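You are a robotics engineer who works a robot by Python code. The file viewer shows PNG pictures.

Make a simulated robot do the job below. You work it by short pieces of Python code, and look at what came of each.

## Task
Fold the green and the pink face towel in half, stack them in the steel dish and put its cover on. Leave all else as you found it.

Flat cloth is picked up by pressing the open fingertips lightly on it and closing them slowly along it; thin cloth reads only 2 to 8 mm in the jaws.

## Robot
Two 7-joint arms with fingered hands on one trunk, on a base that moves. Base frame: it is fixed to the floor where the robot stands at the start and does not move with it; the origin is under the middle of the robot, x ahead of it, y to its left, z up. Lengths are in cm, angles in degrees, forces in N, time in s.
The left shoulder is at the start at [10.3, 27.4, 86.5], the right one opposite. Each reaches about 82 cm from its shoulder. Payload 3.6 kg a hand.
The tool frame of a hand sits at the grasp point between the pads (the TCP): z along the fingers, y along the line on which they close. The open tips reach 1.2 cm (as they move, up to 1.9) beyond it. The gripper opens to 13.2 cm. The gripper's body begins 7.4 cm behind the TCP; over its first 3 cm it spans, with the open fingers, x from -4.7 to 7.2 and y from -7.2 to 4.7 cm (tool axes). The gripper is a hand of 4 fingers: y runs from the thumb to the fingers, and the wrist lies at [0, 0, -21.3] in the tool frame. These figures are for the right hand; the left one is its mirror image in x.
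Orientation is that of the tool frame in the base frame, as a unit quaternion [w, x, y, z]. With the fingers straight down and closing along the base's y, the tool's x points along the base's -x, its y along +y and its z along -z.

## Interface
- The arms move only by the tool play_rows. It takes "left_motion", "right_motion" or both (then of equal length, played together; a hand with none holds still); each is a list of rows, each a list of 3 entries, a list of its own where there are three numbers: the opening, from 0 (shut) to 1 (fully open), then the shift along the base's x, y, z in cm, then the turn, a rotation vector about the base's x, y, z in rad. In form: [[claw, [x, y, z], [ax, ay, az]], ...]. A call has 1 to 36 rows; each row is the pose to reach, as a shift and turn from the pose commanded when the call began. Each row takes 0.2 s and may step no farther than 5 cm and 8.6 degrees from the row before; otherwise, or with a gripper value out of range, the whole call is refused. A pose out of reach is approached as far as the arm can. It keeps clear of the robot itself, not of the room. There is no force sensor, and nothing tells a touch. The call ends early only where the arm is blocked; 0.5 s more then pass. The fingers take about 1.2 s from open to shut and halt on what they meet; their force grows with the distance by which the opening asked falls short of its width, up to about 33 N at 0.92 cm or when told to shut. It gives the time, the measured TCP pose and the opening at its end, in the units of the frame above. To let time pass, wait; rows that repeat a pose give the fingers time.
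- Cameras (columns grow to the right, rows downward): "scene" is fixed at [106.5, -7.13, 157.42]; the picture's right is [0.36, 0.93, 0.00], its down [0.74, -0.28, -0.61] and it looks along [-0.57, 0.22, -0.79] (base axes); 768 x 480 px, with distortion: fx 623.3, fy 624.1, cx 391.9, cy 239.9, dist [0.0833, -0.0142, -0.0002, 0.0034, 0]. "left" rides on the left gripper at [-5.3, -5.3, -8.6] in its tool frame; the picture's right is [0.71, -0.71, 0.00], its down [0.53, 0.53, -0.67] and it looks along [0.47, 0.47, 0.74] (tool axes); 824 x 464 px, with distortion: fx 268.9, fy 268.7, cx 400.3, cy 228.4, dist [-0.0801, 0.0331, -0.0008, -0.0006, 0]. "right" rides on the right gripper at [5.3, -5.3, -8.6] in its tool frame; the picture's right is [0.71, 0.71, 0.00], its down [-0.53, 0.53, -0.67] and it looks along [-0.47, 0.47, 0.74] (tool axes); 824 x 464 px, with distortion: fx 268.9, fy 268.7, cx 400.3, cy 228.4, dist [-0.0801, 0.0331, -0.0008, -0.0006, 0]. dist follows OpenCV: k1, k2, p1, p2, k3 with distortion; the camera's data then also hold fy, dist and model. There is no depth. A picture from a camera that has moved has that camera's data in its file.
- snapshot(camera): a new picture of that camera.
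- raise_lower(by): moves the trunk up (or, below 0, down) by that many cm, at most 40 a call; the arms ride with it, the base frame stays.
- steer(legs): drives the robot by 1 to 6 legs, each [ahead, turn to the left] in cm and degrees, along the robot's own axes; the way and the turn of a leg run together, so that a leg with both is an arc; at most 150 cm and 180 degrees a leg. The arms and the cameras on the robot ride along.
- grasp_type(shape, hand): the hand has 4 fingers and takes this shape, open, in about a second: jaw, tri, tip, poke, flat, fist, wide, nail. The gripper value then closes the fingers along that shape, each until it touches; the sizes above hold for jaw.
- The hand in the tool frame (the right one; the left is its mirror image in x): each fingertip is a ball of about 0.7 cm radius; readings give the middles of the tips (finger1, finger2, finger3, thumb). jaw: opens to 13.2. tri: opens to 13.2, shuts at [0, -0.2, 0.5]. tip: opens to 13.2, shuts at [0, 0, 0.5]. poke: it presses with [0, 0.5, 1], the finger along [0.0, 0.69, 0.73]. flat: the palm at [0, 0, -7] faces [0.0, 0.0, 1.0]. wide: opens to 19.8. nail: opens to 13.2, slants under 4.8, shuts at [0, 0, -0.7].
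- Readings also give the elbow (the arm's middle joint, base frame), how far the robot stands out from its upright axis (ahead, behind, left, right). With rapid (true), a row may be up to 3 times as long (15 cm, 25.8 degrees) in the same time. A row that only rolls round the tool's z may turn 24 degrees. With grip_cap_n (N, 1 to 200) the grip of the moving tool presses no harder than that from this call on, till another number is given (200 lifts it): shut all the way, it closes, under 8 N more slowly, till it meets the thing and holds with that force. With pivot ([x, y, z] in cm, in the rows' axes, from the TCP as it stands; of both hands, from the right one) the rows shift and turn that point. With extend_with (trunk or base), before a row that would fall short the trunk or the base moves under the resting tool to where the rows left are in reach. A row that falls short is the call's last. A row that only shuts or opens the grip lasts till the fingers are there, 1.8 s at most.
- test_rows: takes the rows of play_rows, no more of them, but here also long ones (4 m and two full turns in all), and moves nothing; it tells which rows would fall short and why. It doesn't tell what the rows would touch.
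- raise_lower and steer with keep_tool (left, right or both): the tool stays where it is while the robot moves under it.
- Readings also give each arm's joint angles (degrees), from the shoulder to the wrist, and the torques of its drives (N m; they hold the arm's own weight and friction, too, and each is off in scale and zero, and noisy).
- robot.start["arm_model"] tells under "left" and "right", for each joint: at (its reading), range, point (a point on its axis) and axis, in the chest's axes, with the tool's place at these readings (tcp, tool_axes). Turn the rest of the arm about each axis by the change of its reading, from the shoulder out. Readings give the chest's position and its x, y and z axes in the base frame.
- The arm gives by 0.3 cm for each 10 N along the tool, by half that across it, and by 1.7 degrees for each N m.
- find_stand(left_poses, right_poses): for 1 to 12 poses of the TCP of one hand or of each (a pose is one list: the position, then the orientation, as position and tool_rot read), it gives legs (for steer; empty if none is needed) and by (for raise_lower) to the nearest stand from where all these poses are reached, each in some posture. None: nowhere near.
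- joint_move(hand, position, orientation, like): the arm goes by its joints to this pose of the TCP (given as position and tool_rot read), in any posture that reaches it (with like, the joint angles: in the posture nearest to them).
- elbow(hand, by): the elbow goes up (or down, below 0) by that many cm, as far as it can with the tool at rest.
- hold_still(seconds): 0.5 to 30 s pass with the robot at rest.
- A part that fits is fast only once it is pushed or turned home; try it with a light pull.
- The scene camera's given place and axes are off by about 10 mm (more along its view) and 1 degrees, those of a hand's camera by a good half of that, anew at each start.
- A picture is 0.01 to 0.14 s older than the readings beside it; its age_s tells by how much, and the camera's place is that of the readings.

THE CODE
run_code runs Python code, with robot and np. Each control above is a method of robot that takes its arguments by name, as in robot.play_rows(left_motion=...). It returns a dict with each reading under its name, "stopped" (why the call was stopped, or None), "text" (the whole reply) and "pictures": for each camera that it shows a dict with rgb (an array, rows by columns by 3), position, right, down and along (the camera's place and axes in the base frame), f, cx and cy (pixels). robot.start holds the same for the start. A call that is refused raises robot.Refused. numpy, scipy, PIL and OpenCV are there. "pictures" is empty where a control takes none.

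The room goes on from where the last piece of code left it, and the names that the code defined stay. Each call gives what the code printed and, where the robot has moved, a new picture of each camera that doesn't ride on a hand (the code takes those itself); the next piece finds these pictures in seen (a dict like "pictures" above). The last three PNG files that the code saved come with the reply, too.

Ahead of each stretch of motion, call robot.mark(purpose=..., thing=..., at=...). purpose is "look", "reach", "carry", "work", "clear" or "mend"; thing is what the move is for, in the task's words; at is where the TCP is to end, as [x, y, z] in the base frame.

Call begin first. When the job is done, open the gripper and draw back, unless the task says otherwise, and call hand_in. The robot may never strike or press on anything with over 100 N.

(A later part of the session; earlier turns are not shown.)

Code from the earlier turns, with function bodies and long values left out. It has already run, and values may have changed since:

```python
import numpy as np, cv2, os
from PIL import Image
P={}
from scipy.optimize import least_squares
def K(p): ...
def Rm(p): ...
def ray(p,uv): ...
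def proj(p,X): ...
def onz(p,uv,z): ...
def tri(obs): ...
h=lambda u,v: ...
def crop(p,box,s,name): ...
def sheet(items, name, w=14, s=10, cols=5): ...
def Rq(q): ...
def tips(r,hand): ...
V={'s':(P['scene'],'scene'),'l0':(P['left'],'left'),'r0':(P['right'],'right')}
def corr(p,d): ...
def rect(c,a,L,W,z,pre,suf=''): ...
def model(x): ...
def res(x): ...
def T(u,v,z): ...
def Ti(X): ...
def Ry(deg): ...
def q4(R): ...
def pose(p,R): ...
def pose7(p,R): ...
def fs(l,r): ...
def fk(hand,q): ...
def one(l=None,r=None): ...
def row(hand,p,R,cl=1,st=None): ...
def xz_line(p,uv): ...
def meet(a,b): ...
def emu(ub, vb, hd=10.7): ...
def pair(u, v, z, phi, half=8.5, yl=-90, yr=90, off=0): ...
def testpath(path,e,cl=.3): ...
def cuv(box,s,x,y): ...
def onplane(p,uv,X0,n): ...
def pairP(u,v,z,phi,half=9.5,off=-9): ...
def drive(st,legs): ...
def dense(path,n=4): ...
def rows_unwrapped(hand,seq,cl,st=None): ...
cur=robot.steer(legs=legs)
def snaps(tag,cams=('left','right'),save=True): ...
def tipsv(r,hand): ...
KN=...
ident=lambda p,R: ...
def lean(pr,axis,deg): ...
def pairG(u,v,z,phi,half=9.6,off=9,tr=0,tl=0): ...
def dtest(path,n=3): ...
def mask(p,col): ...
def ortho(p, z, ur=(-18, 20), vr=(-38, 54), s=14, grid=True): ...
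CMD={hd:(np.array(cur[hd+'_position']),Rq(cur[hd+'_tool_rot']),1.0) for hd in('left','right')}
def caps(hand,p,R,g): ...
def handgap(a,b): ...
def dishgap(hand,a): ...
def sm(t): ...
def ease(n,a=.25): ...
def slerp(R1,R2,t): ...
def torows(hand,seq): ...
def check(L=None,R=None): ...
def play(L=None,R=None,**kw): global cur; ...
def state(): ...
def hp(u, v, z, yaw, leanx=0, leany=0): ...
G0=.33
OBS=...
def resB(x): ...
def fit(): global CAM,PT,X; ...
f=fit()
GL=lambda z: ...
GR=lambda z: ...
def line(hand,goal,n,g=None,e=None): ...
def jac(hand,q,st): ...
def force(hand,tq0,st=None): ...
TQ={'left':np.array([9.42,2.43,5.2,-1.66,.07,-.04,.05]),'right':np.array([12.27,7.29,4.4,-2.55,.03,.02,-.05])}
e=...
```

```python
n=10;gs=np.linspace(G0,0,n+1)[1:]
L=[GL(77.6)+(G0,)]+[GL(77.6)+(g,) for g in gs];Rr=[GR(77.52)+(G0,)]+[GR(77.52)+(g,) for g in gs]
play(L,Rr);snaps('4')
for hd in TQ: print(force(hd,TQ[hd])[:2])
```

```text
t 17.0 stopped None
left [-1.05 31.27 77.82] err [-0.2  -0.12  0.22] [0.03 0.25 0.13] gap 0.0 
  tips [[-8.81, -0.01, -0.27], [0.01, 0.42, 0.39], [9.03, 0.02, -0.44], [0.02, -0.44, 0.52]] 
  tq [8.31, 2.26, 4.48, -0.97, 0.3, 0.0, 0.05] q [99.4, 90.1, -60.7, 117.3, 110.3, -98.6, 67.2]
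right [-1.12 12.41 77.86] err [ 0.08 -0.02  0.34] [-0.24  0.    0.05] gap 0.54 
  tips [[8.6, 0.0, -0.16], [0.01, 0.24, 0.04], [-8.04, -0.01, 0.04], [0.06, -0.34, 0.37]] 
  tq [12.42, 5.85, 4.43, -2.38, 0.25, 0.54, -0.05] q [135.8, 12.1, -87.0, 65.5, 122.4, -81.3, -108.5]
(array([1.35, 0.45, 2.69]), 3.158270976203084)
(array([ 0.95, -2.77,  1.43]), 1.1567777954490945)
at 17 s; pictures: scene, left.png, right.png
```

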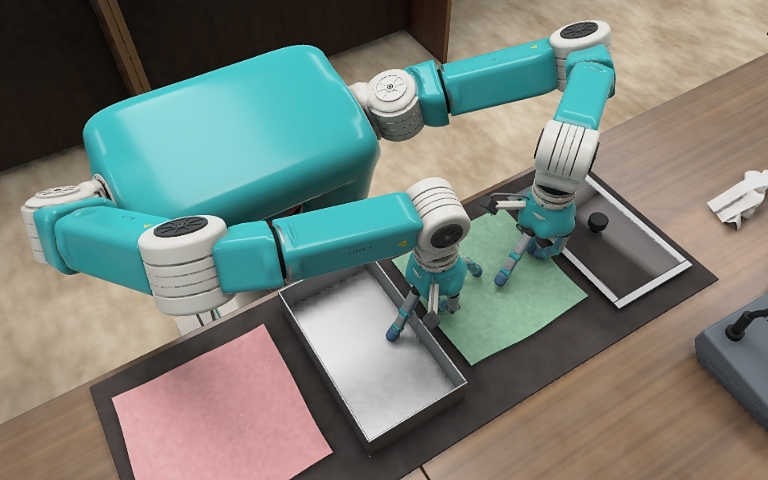

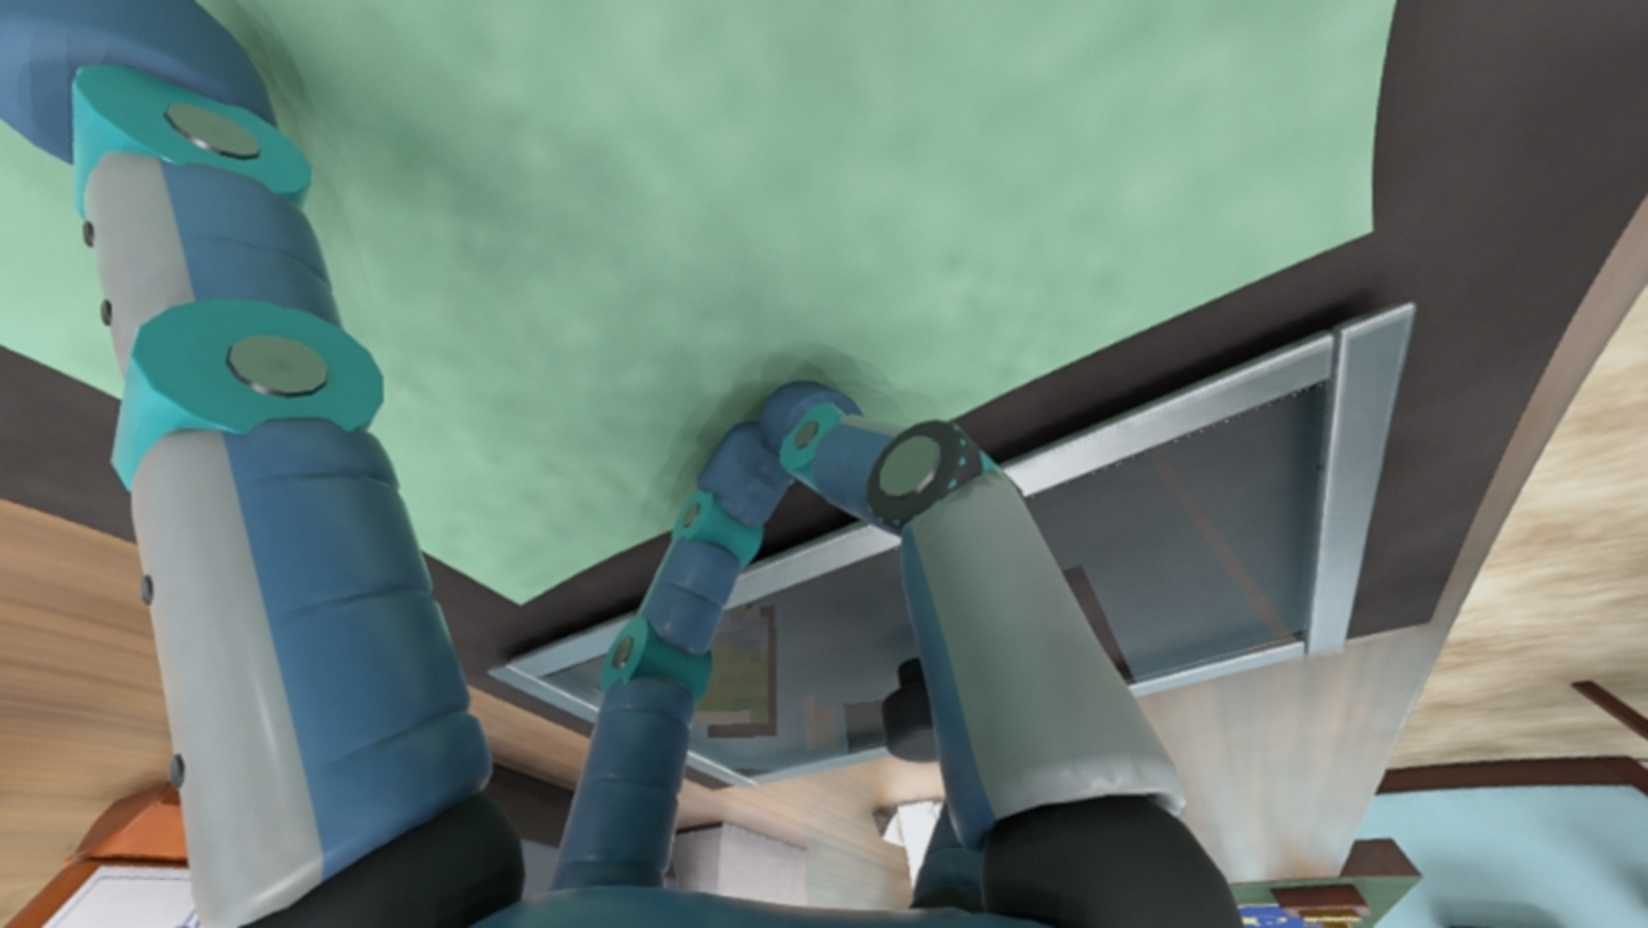

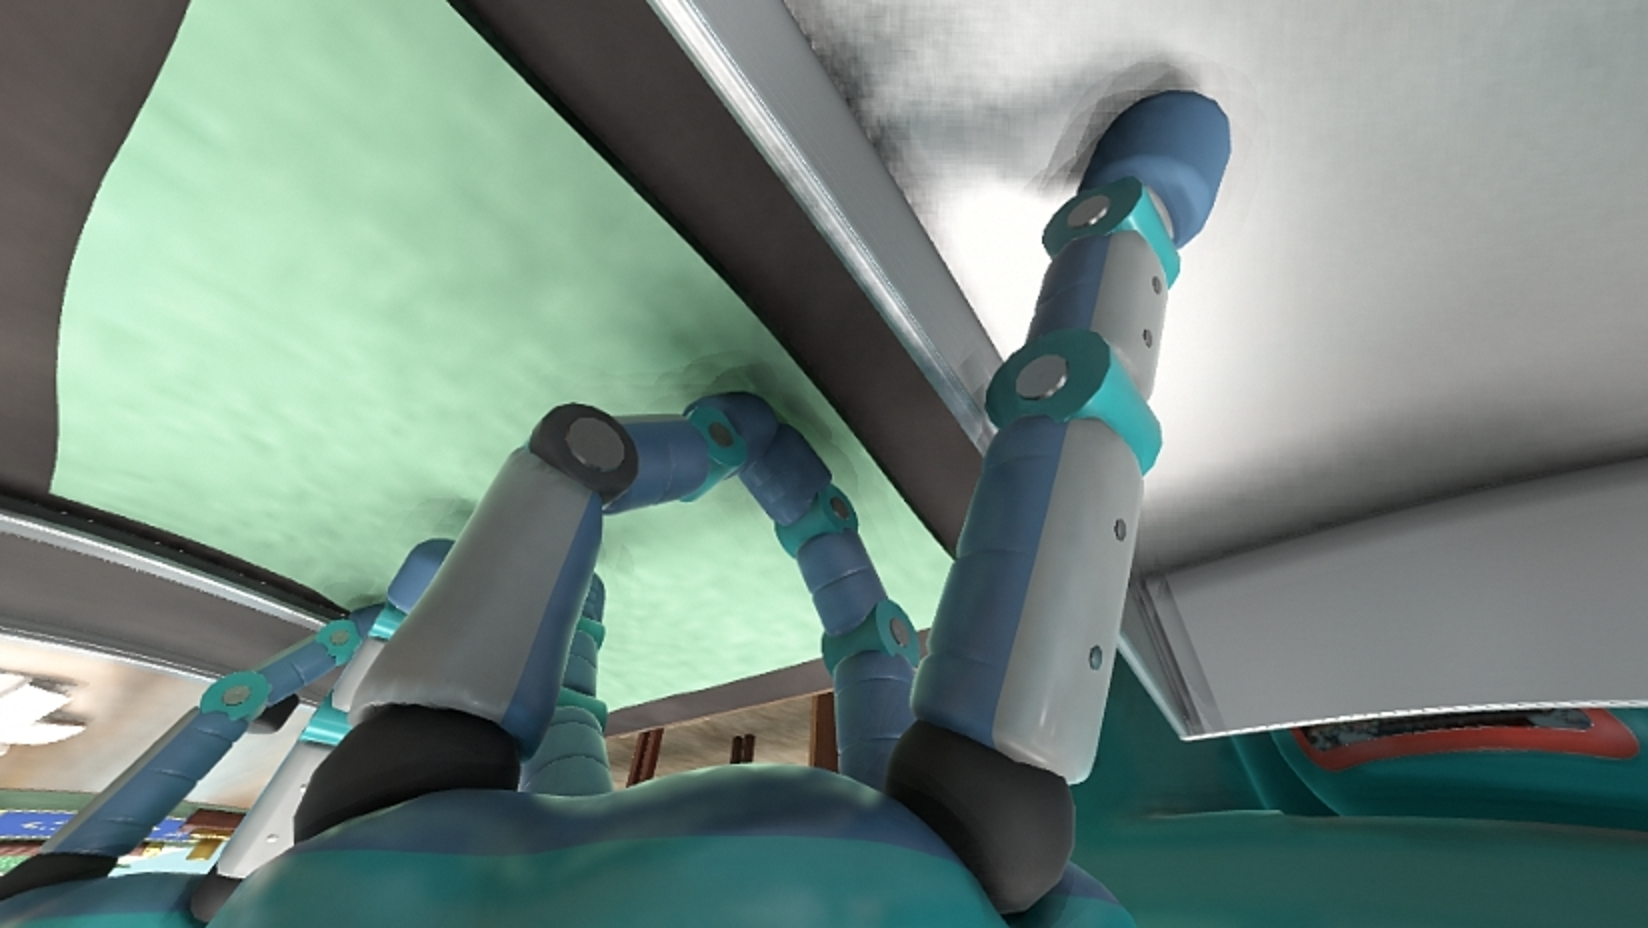

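```python
def stack(ims,name,horiz=True):
    W=sum(i.width for i in ims) if horiz else max(i.width for i in ims);H=max(i.height for i in ims) if horiz else sum(i.height for i in ims)
    S=Image.new('RGB',(W,H));o=0
    for i in ims: S.paste(i,(o,0) if horiz else (0,o));o+=i.width if horiz else i.height
    S.save(name)
def oc(p,c,z=76.85,ur=(-15,15),vr=(3,37),s=22): return ortho(corr(p,CAM[c]),z,ur,vr,s)
stack([oc(P['left3'],'left'),oc(P['left4'],'left')],'a.png');stack([oc(P['right3'],'right'),oc(P['right4'],'right')],'b.png');stack([oc(P['scene2'],'scene'),oc(seen['scene'],'scene')],'c.png')
```

```text
at 17 s; pictures: a.png, b.png, c.png
```

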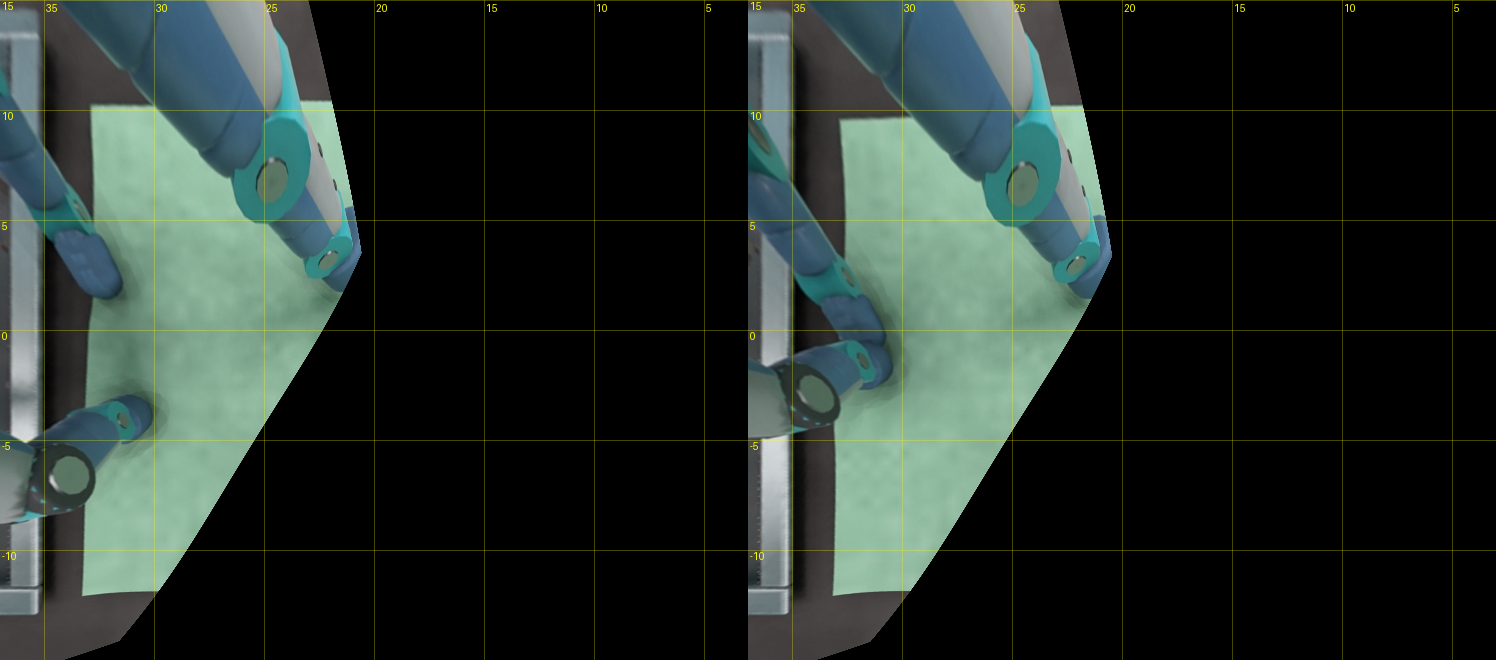

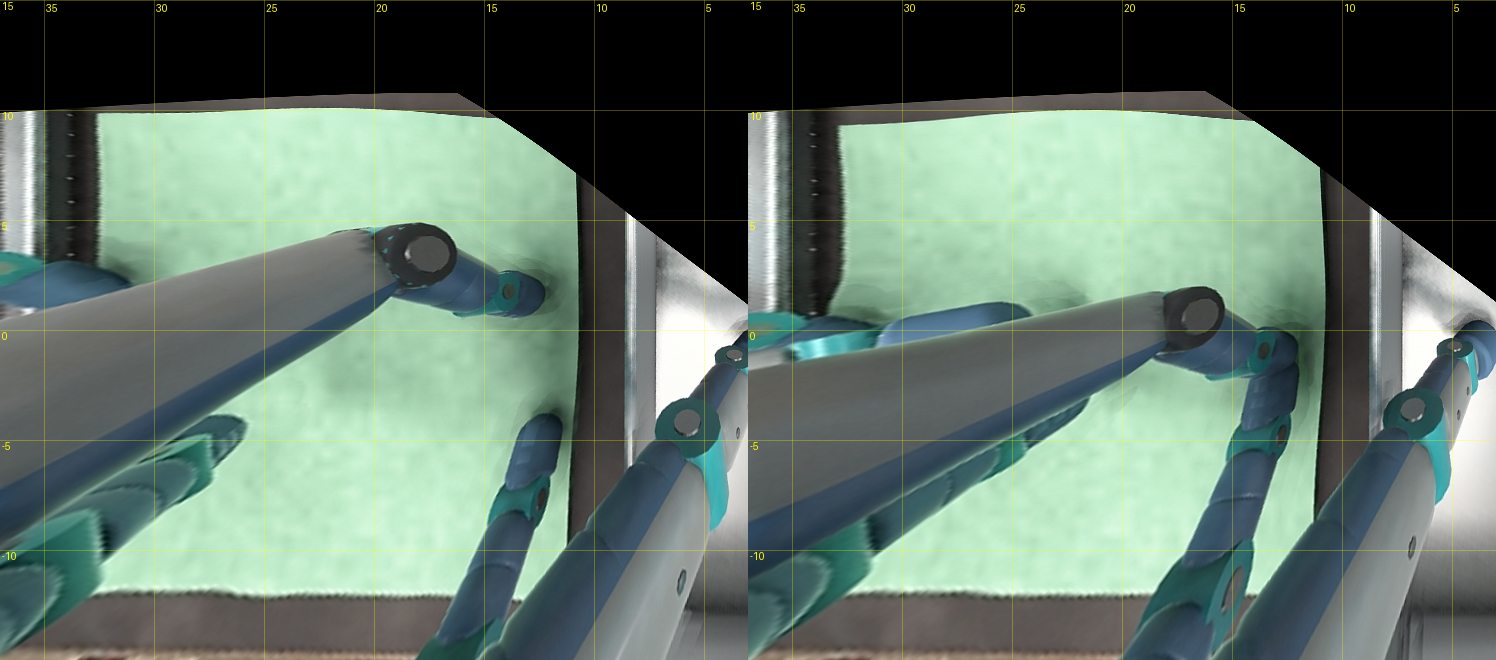

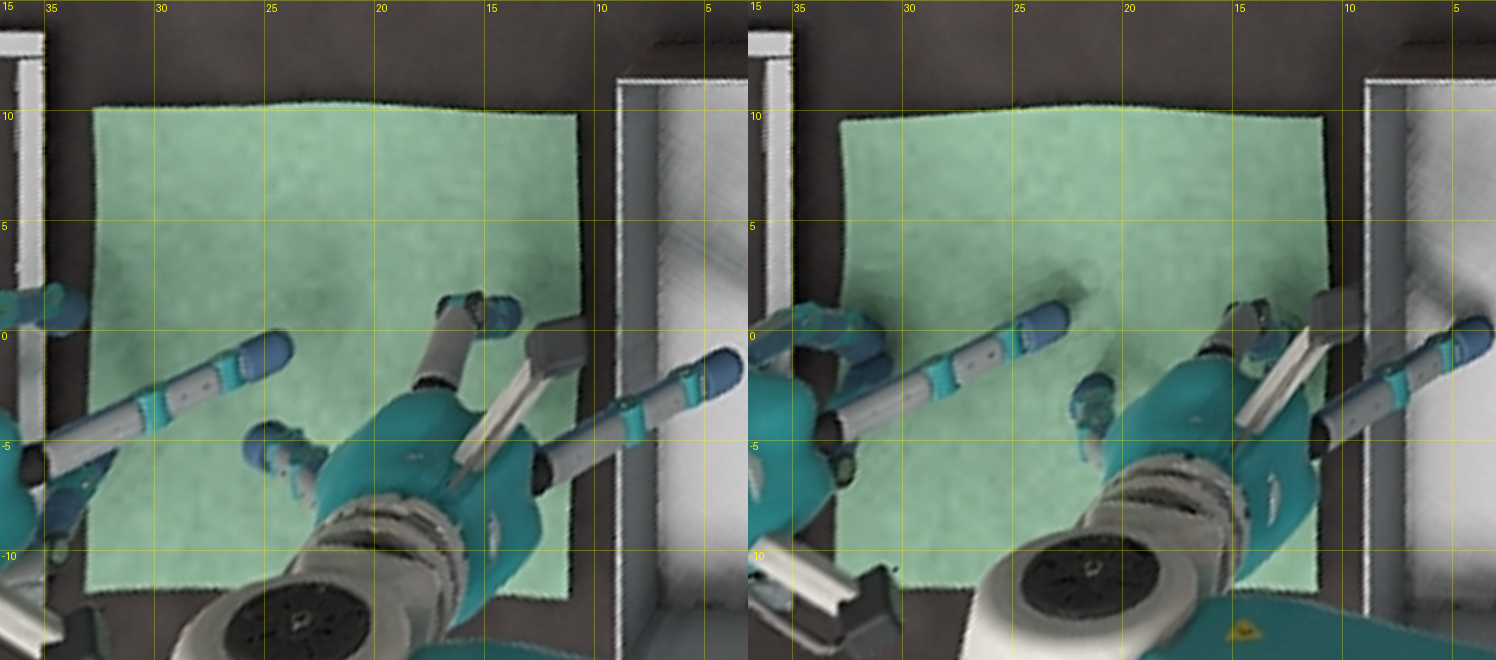

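```python
robot.mark(purpose='mend',thing='green face towel',at=list(map(float,GL(77.5)[0])))
G0=.38
GL=lambda z:hp(-.85,31.3,z,-77); GR=lambda z:hp(-1.25,12.25,z,97,leany=-4.3)
def mv(f,zs,gs): return [f(z)+(g,) for z,g in zip(zs,gs)]
gs=[.1,.25,G0,G0,G0,G0];zs=np.array([77.85,77.95,77.9,77.6,77.35,77.25])
L=mv(GL,zs,gs);Rr=mv(GR,zs-.1,gs);check(L,Rr)
```

```text
left step 0.3 0.0 dish gap [9 9 9 9 9 9]
right step 0.31 0.7 dish gap [0.5 0.6 0.5 0.4 0.2 0.1]
hand gap [1.8 1.8 1.8 1.8 1.8 1.8]
every row is in reach
at 17 s; pictures: scene
```

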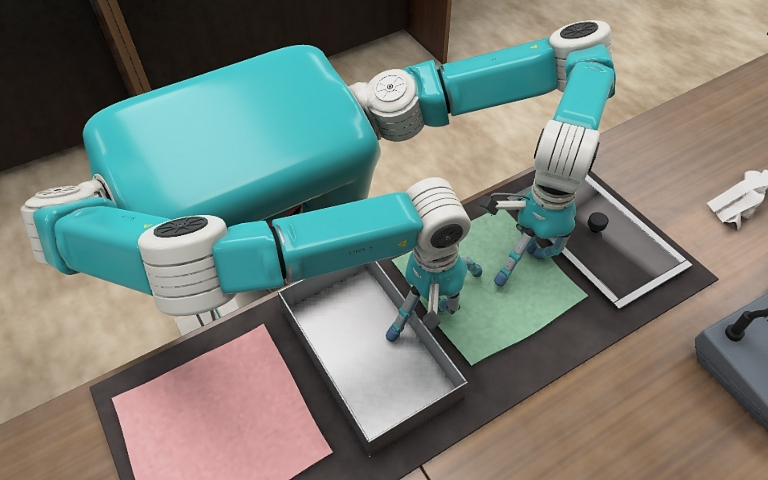

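```python
play(L,Rr,grip_cap_n=12);snaps('5')
for hd in TQ: print(force(hd,TQ[hd])[:2])
```

```text
t 19.4 stopped None
left [-0.89 31.23 77.81] err [-0.02 -0.08  0.56] [-0.13 -0.19 -0.03] gap 5.15 
  tips [[-9.39, -0.01, -0.74], [0.02, 3.05, 0.48], [9.58, -0.01, -0.91], [0.03, -3.22, 0.48]] 
  tq [6.34, 2.54, 2.66, -0.71, 0.01, -0.18, 0.06] q [99.1, 90.1, -60.6, 117.5, 110.0, -98.1, 67.3]
right [-1.33 12.35 77.74] err [-0.1   0.09  0.59] [ 0.22 -0.06 -0.11] gap 5.28 
  tips [[9.62, 0.02, -0.91], [0.1, 3.11, 0.45], [-9.64, -0.07, -0.97], [0.01, -3.26, 0.52]] 
  tq [8.23, 4.5, 1.45, -0.91, -0.06, -0.72, -0.08] q [135.7, 12.1, -86.9, 66.0, 121.9, -81.3, -108.1]
(array([ 1.55, -1.8 ,  8.11]), 8.73107849264639)
(array([ 0.06,  1.68, 10.51]), 10.827965420008878)
at 19 s; pictures: scene, left.png, right.png
```

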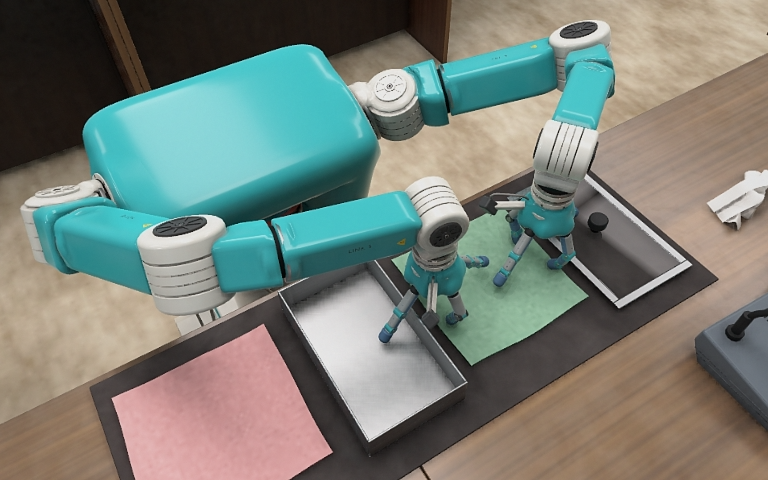

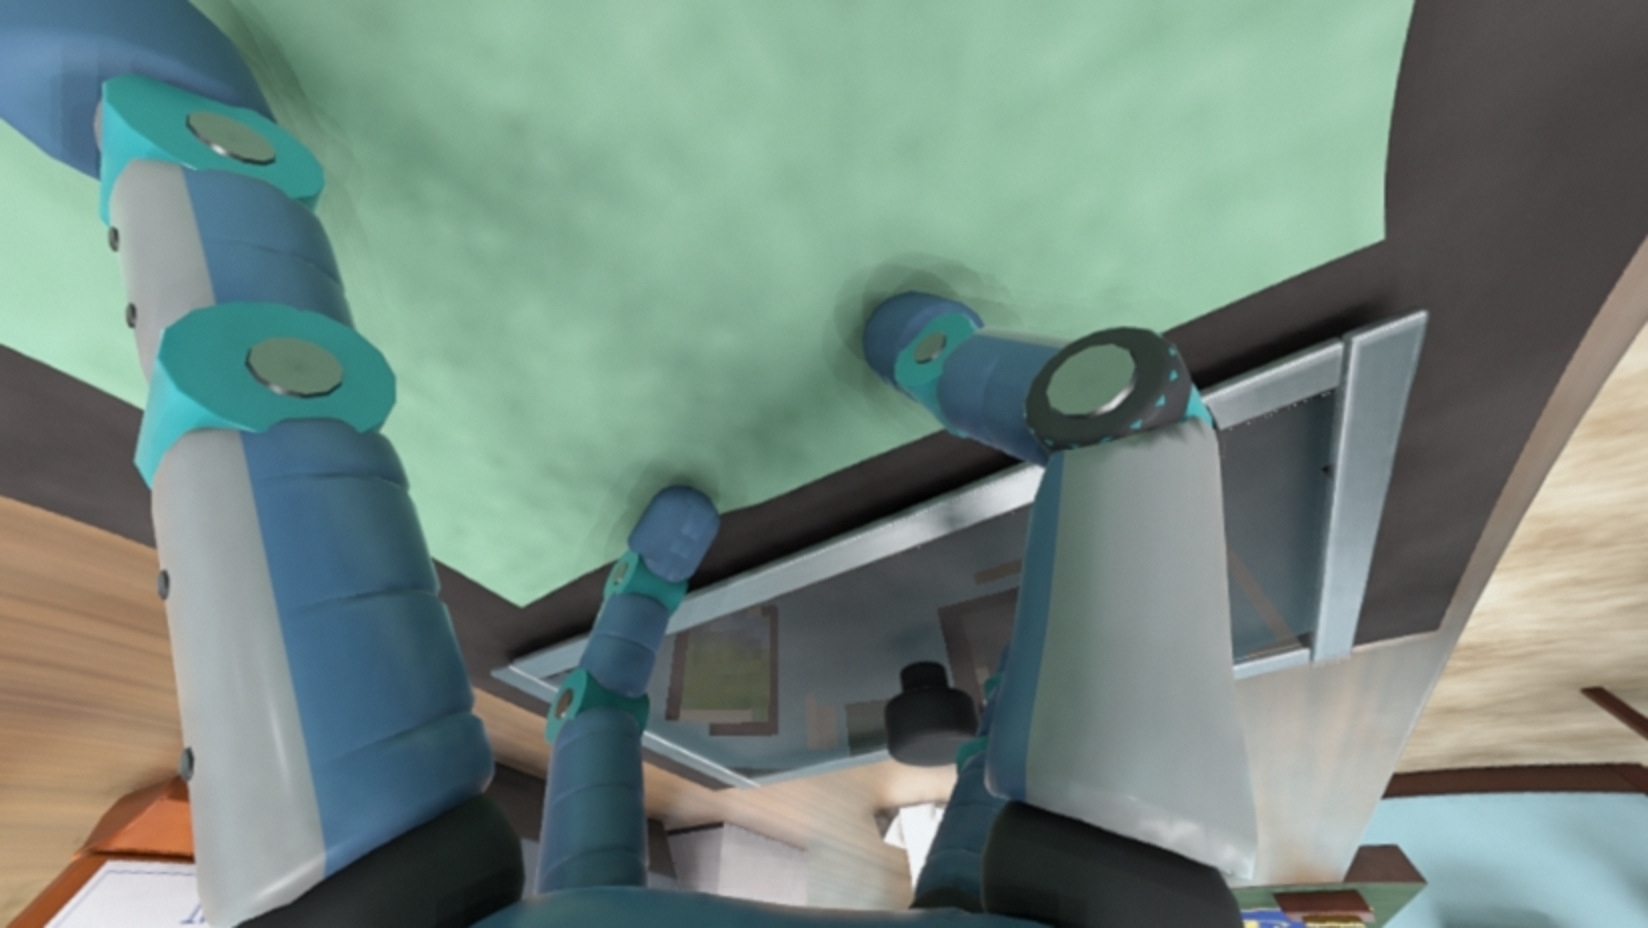

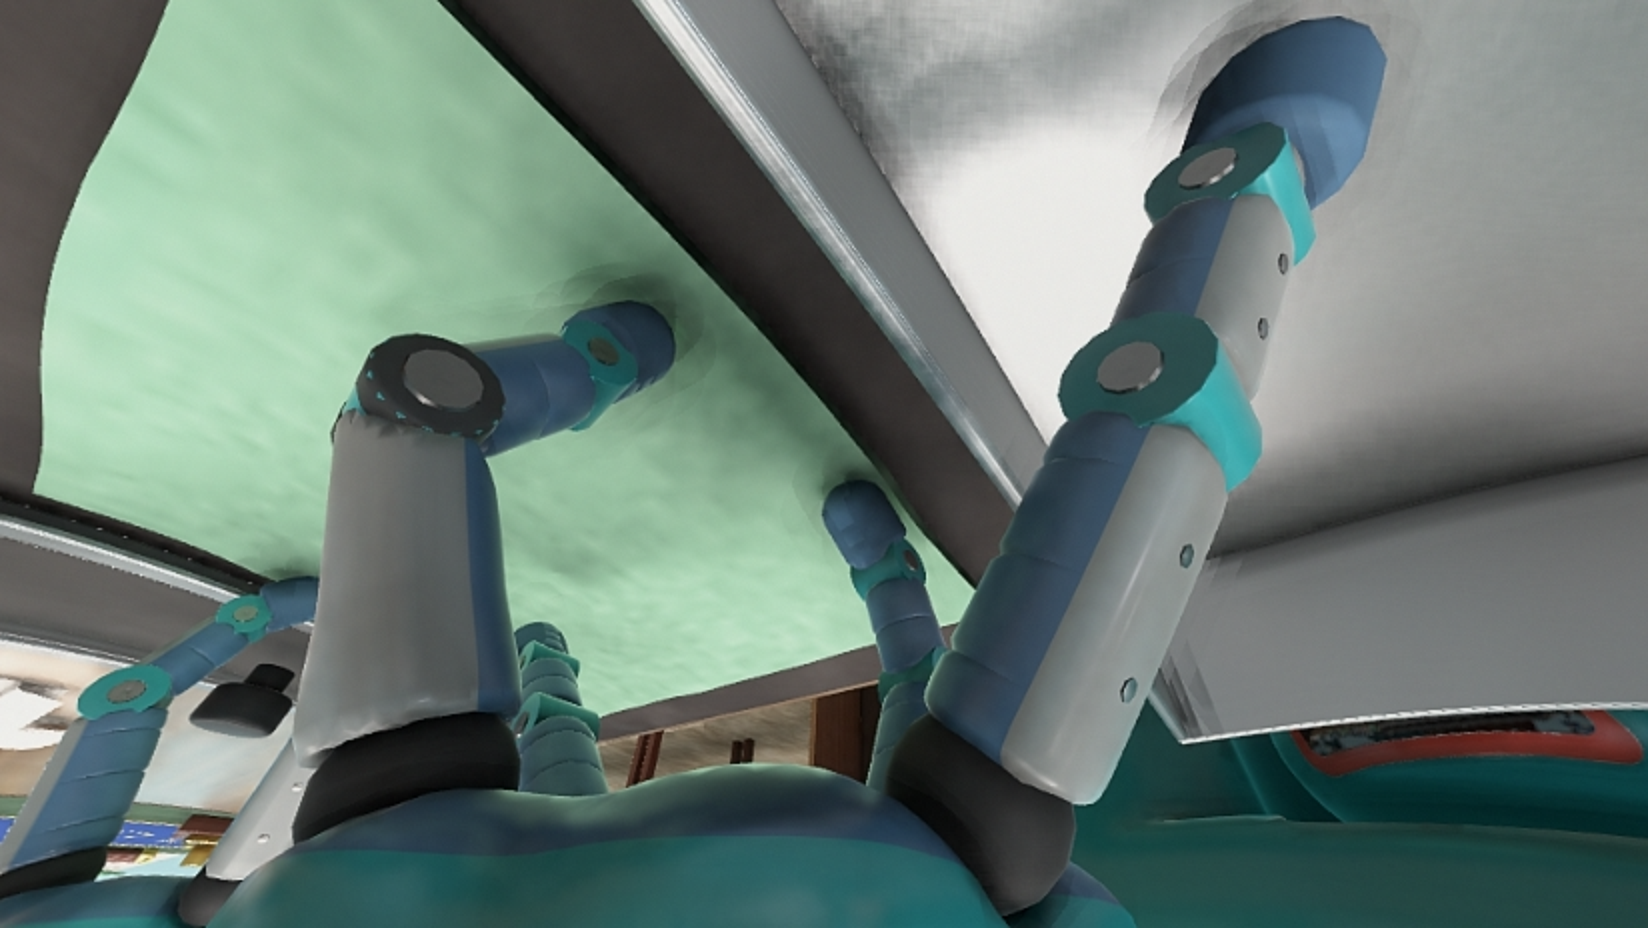

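```python
robot.mark(purpose='reach',thing='green face towel',at=list(map(float,GL(77.8)[0])))
n=10;gs=np.linspace(G0,0,n+1)[1:]
play([GL(77.25)+(g,) for g in gs],[GR(77.15)+(g,) for g in gs]);snaps('6')
for hd in TQ: print(force(hd,TQ[hd])[:2])
```

```text
t 23.4 stopped None
left [-1.02 31.29 77.68] err [-0.16 -0.04  0.43] [0.06 0.1  0.13] gap 1.47 
  tips [[-7.75, -0.01, 0.34], [0.02, 0.72, 0.2], [8.58, -0.02, 0.0], [0.1, -0.79, 0.3]] 
  tq [7.1, 3.03, 4.04, -1.18, -0.05, 0.25, 0.02] q [99.1, 90.0, -60.7, 117.5, 109.9, -98.3, 67.3]
right [-1.24 12.14 77.72] err [ 0.03 -0.1   0.57] [-0.46 -0.41 -0.05] gap 1.36 
  tips [[8.54, -0.01, -0.11], [-0.08, 0.64, 0.12], [-7.77, -0.04, 0.29], [0.0, -1.0, 0.3]] 
  tq [9.95, 3.99, 3.17, -1.29, 0.5, 0.18, -0.07] q [135.8, 11.9, -87.1, 65.7, 121.8, -81.8, -108.1]
(array([ 0.53, -1.92,  4.95]), 5.209138616113996)
(array([ 1.81, -2.  ,  7.46]), 7.528088646554821)
at 24 s; pictures: scene, left.png, right.png
```

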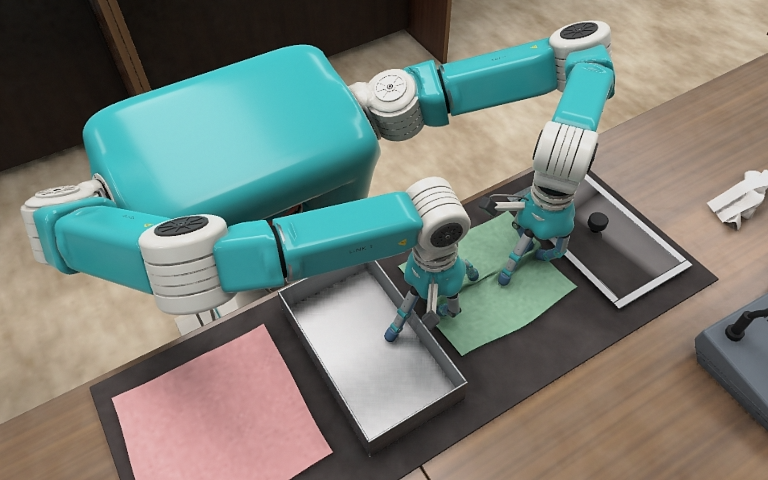

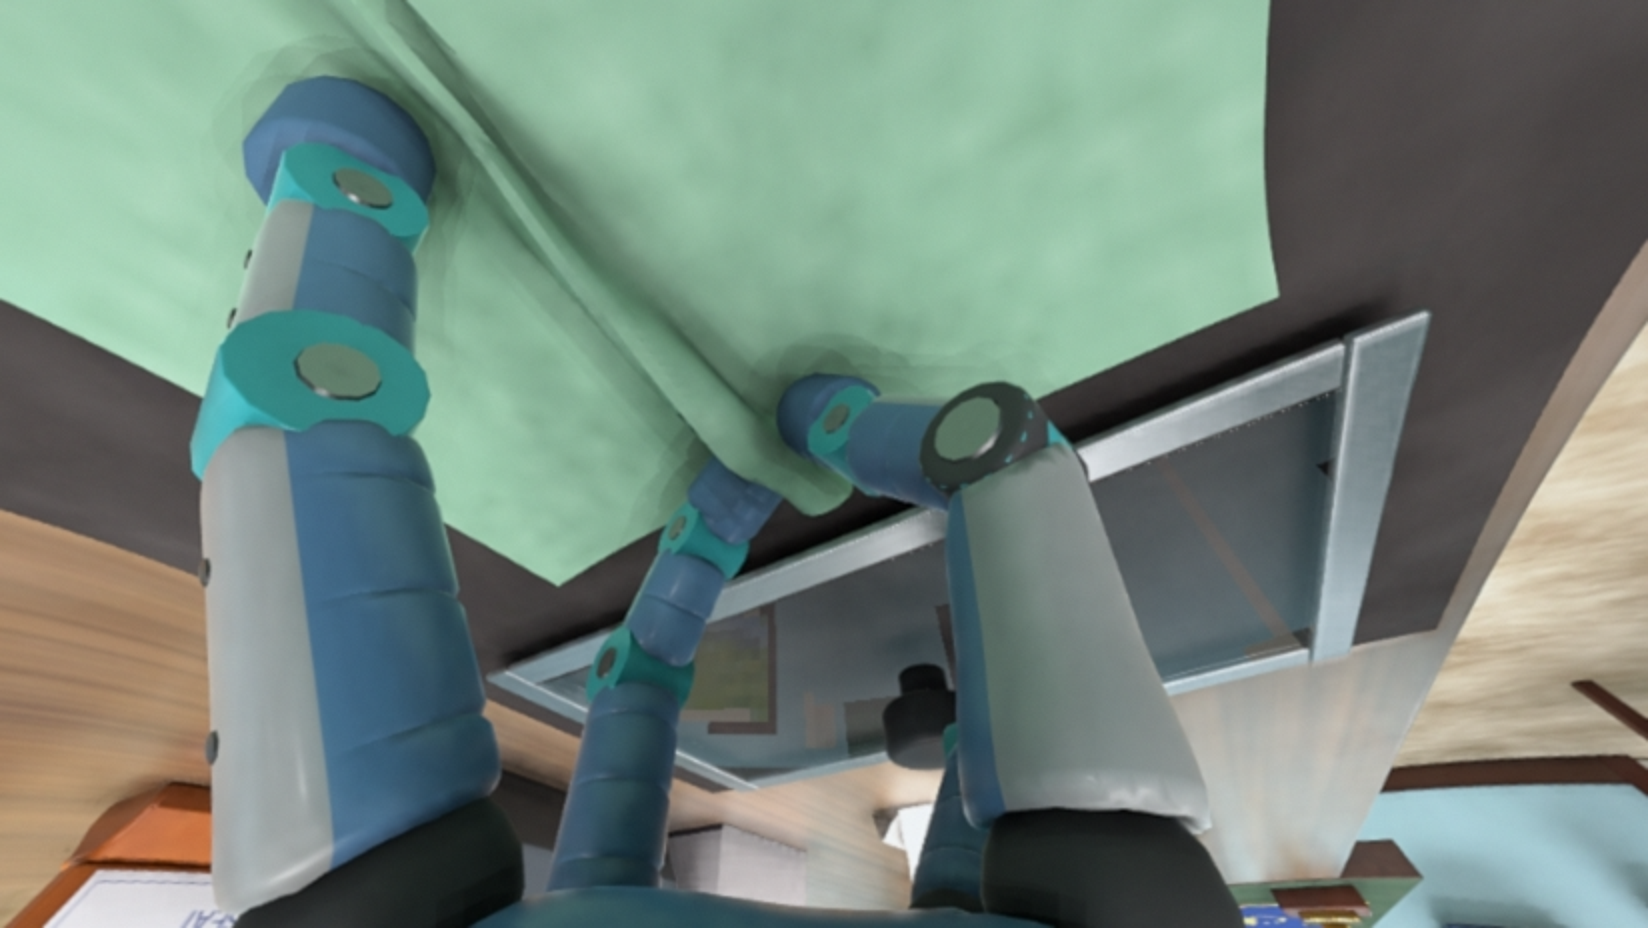

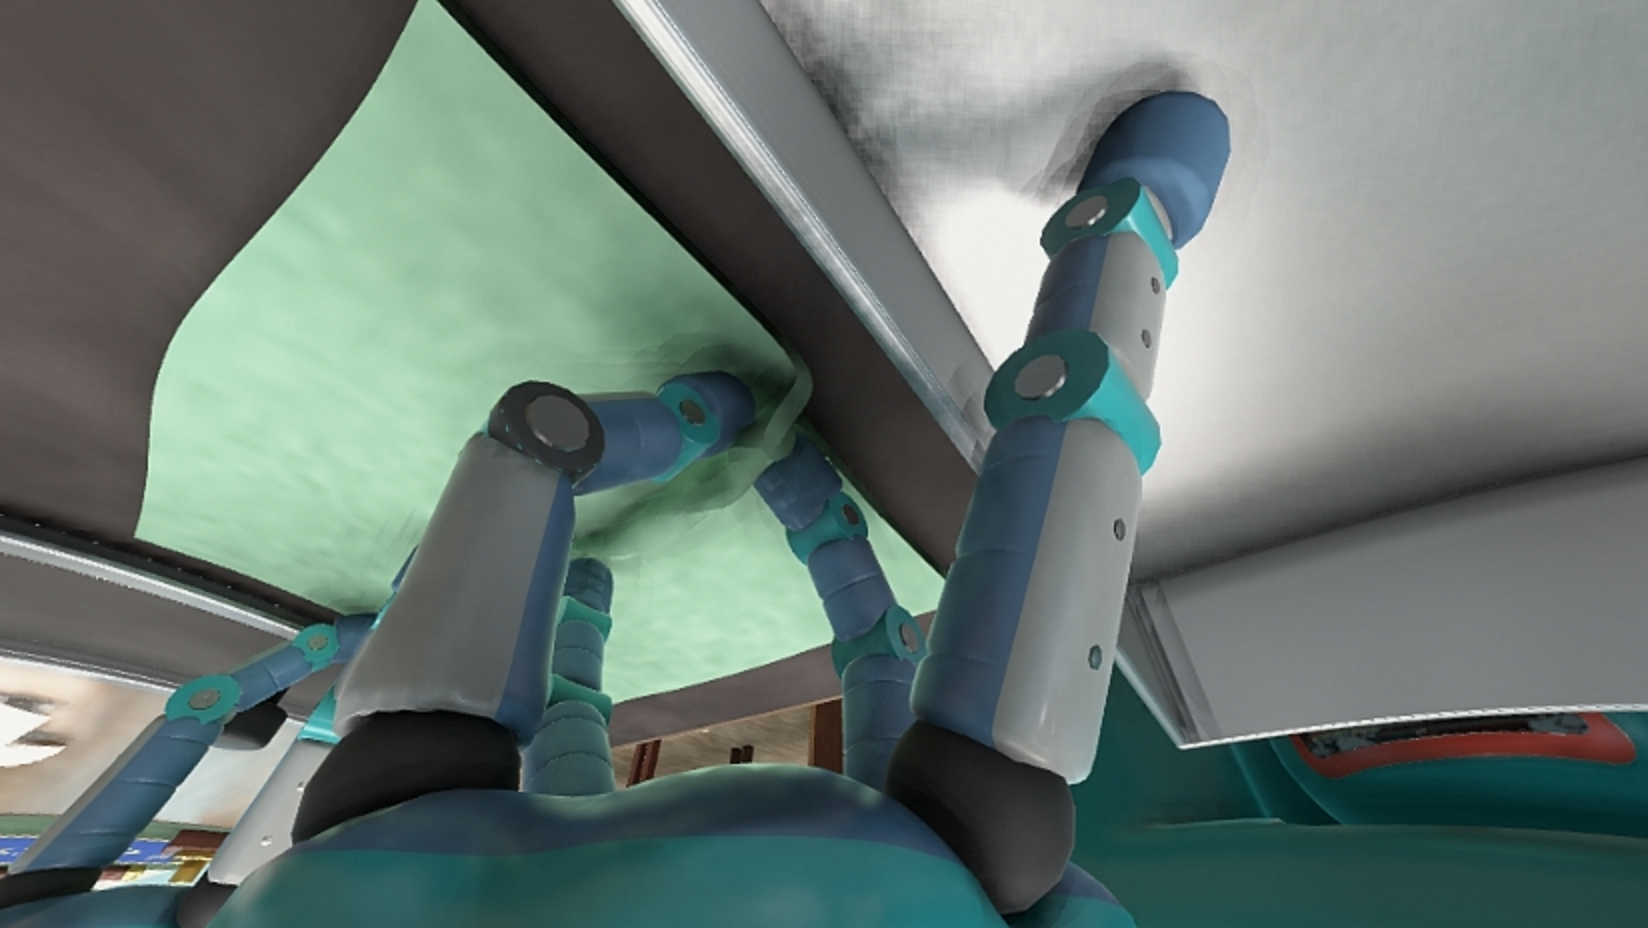

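```python
P['scene6']=seen['scene']
stack([oc(P['left6'],'left',76.7),oc(P['right6'],'right',76.7)],'a.png');stack([oc(P['scene6'],'scene',76.7,vr=(-10,37))],'b.png');crop(P['scene6'],(380,170,620,380),6,'c.png')
```

```text
code17:13: RuntimeWarning: overflow encountered in cast
  mx=(xd*p['f']+p['cx']).astype('f4');my=(yd*p['fy']+p['cy']).astype('f4');mx[Xc[...,2]<.1]=-9
at 24 s; pictures: a.png, b.png, c.png
```

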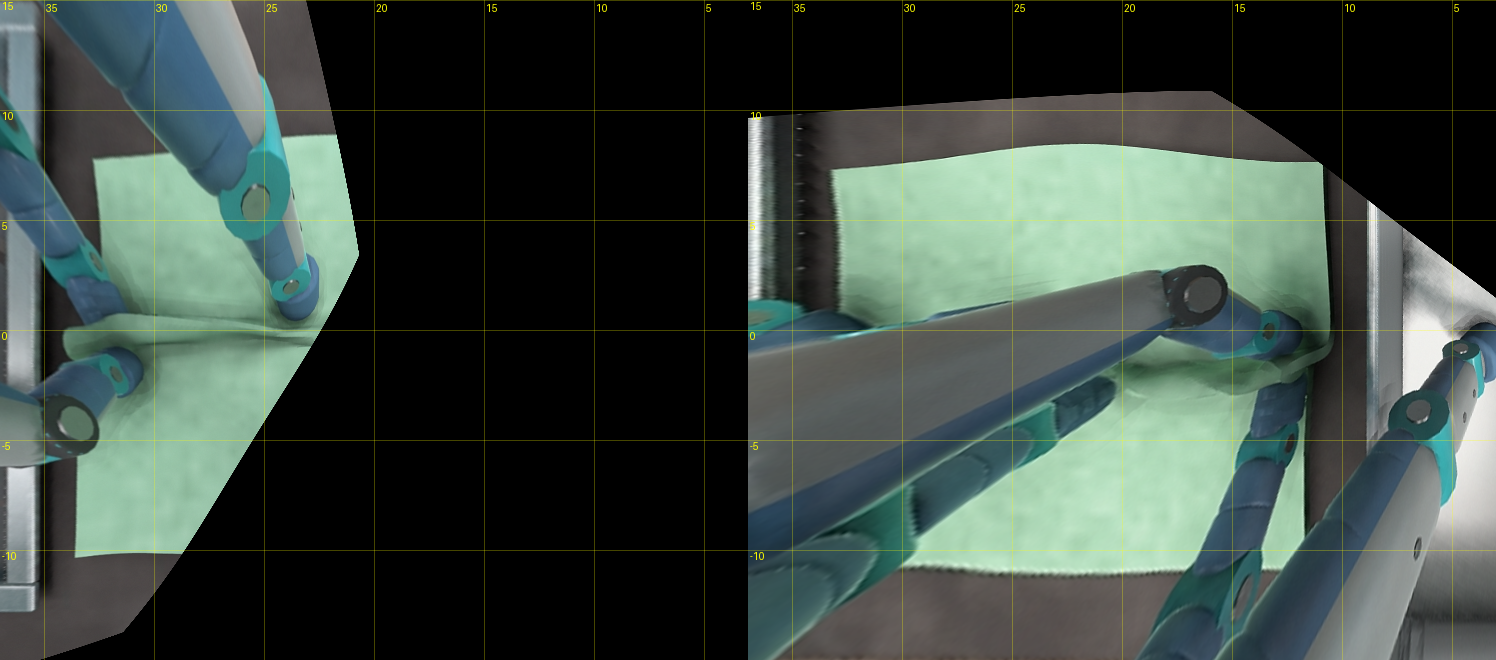

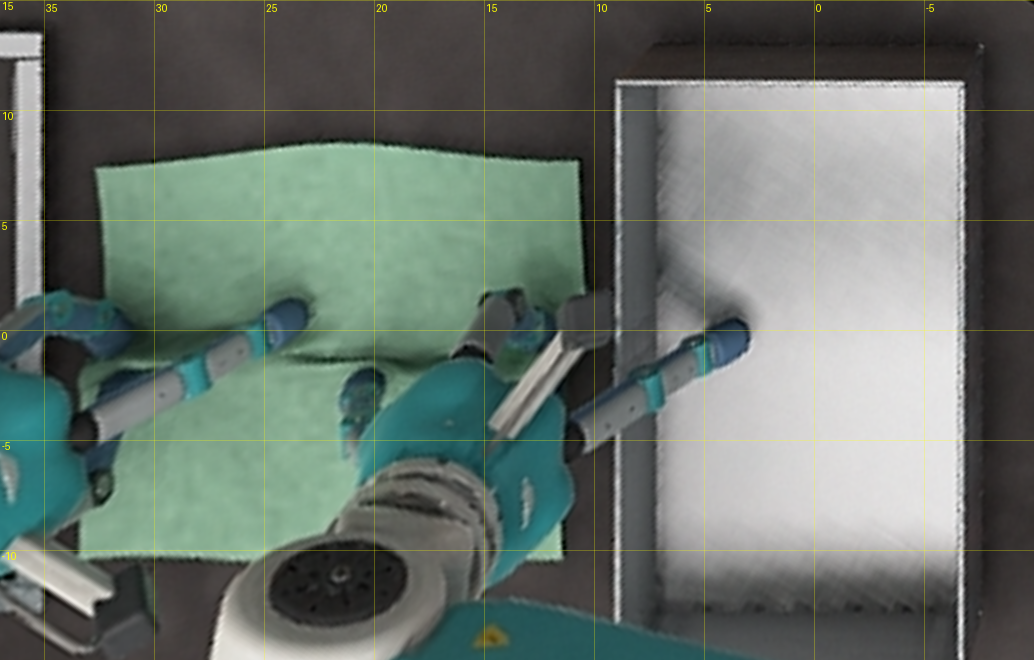

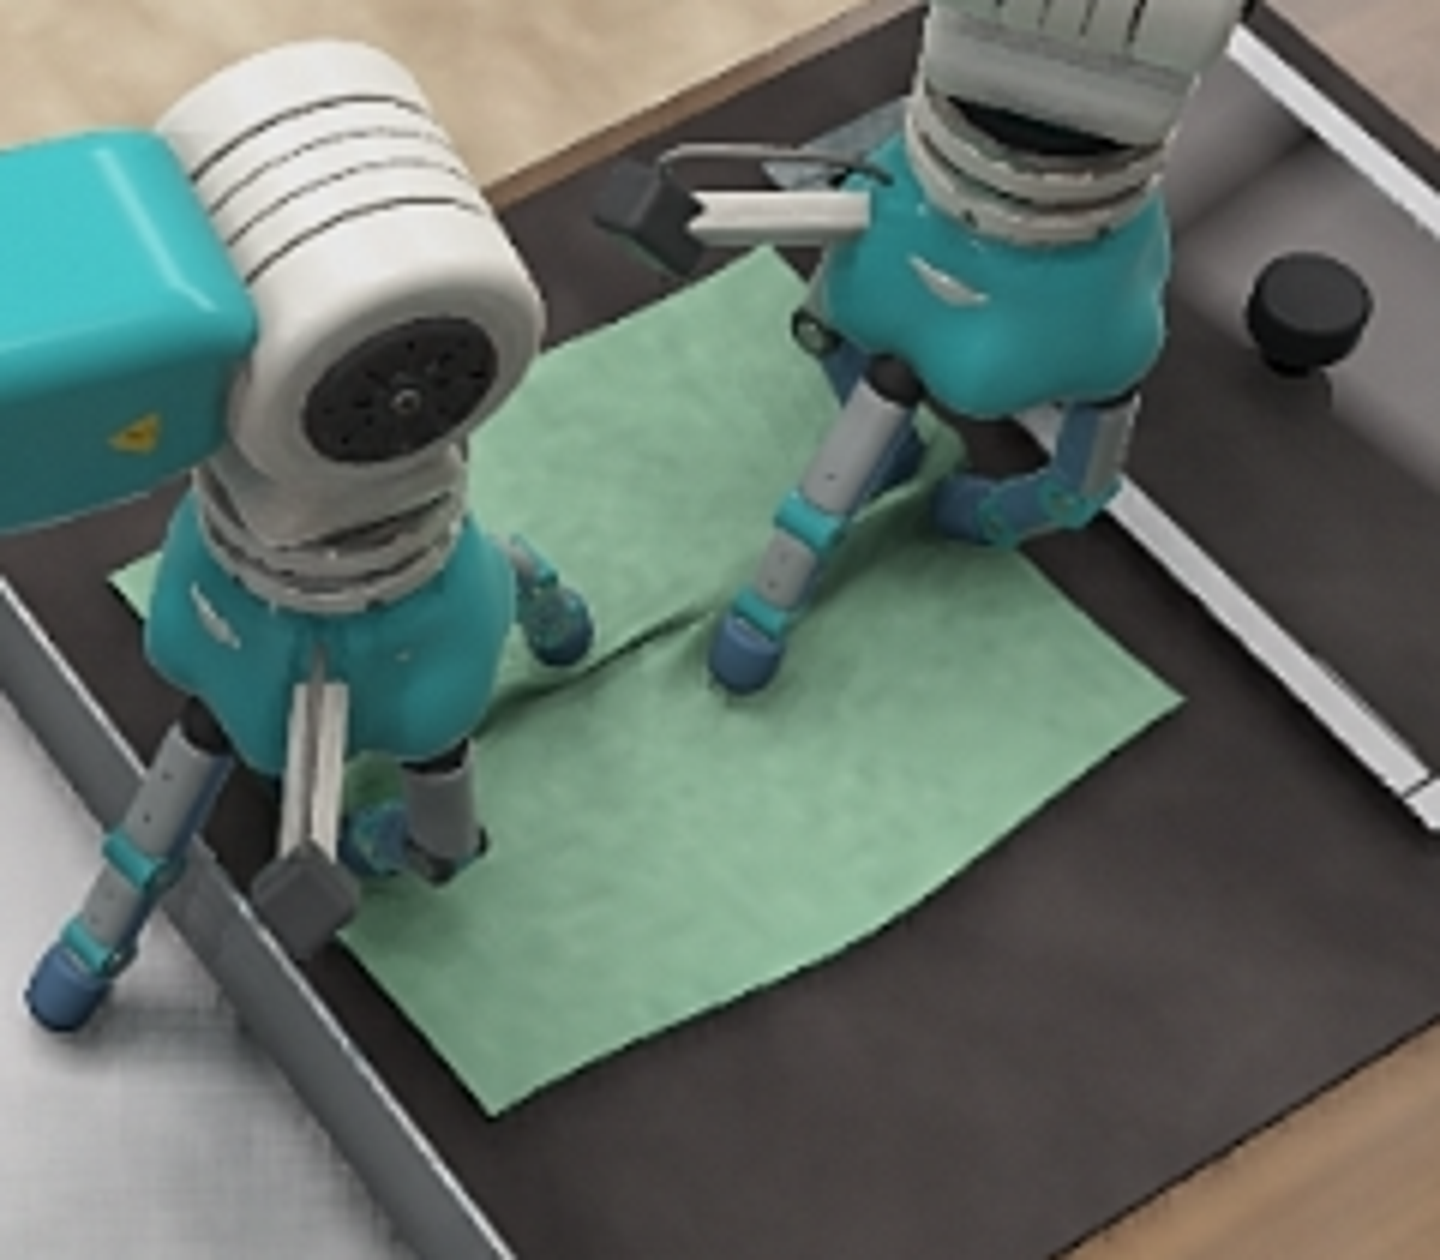

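```python
robot.mark(purpose='work',thing='green face towel',at=list(map(float,GL(88)[0])))
GR2=lambda z:hp(-1.25,12.2,z,97,leany=-5.5)
e=ease(11,.35)
L=line('left',GL(88.0),11,e=e);Rr=line('right',GR2(87.9),11,e=e)
t=robot.test_rows(left_motion=torows('left',L),right_motion=torows('right',Rr))['text'];print(t)
if 'every row' in t: play(L,Rr);snaps('7');snaps('7',['scene'],False);crop(P['scene7'],(380,120,620,380),5,'c.png')
```

```text
every row is in reach
left fingertips at the last pose, as now bent (base frame): [[62.1, 28.3, 87.8], [59.6, 35.7, 87.9], [55.5, 43.3, 88.2], [58.1, 35.0, 87.8]]
right fingertips at the last pose, as now bent (base frame): [[64.8, 8.6, 87.4], [61.7, 16.5, 88.0], [60.0, 23.8, 88.4], [63.2, 17.0, 87.8]]
t 26.8 stopped None
left [-0.91 31.23 88.11] err [-0.04 -0.08  0.11] [-0.13  0.22  0.13] gap 1.45 
  tips [[-7.56, 0.02, 0.44], [0.02, 0.72, 0.2], [8.01, -0.02, 0.16], [0.1, -0.79, 0.3]] 
  tq [8.9, 1.5, 5.0, -1.73, 0.01, -0.01, 0.05] q [115.5, 86.8, -62.4, 105.8, 117.8, -111.6, 66.2]
right [-1.21 12.07 88.17] err [ 0.06 -0.12  0.27] [ 0.08 -0.02 -0.11] gap 1.08 
  tips [[8.63, 0.06, -0.14], [0.05, 0.65, 0.35], [-7.77, -0.04, 0.29], [-0.02, -1.03, 0.45]] 
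  tq [11.45, 7.64, 3.55, -2.54, 0.08, 0.05, 0.02] q [143.1, 11.8, -81.4, 52.6, 126.6, -93.7, -113.8]
at 28 s; pictures: scene, left.png, right.png, c.png
```

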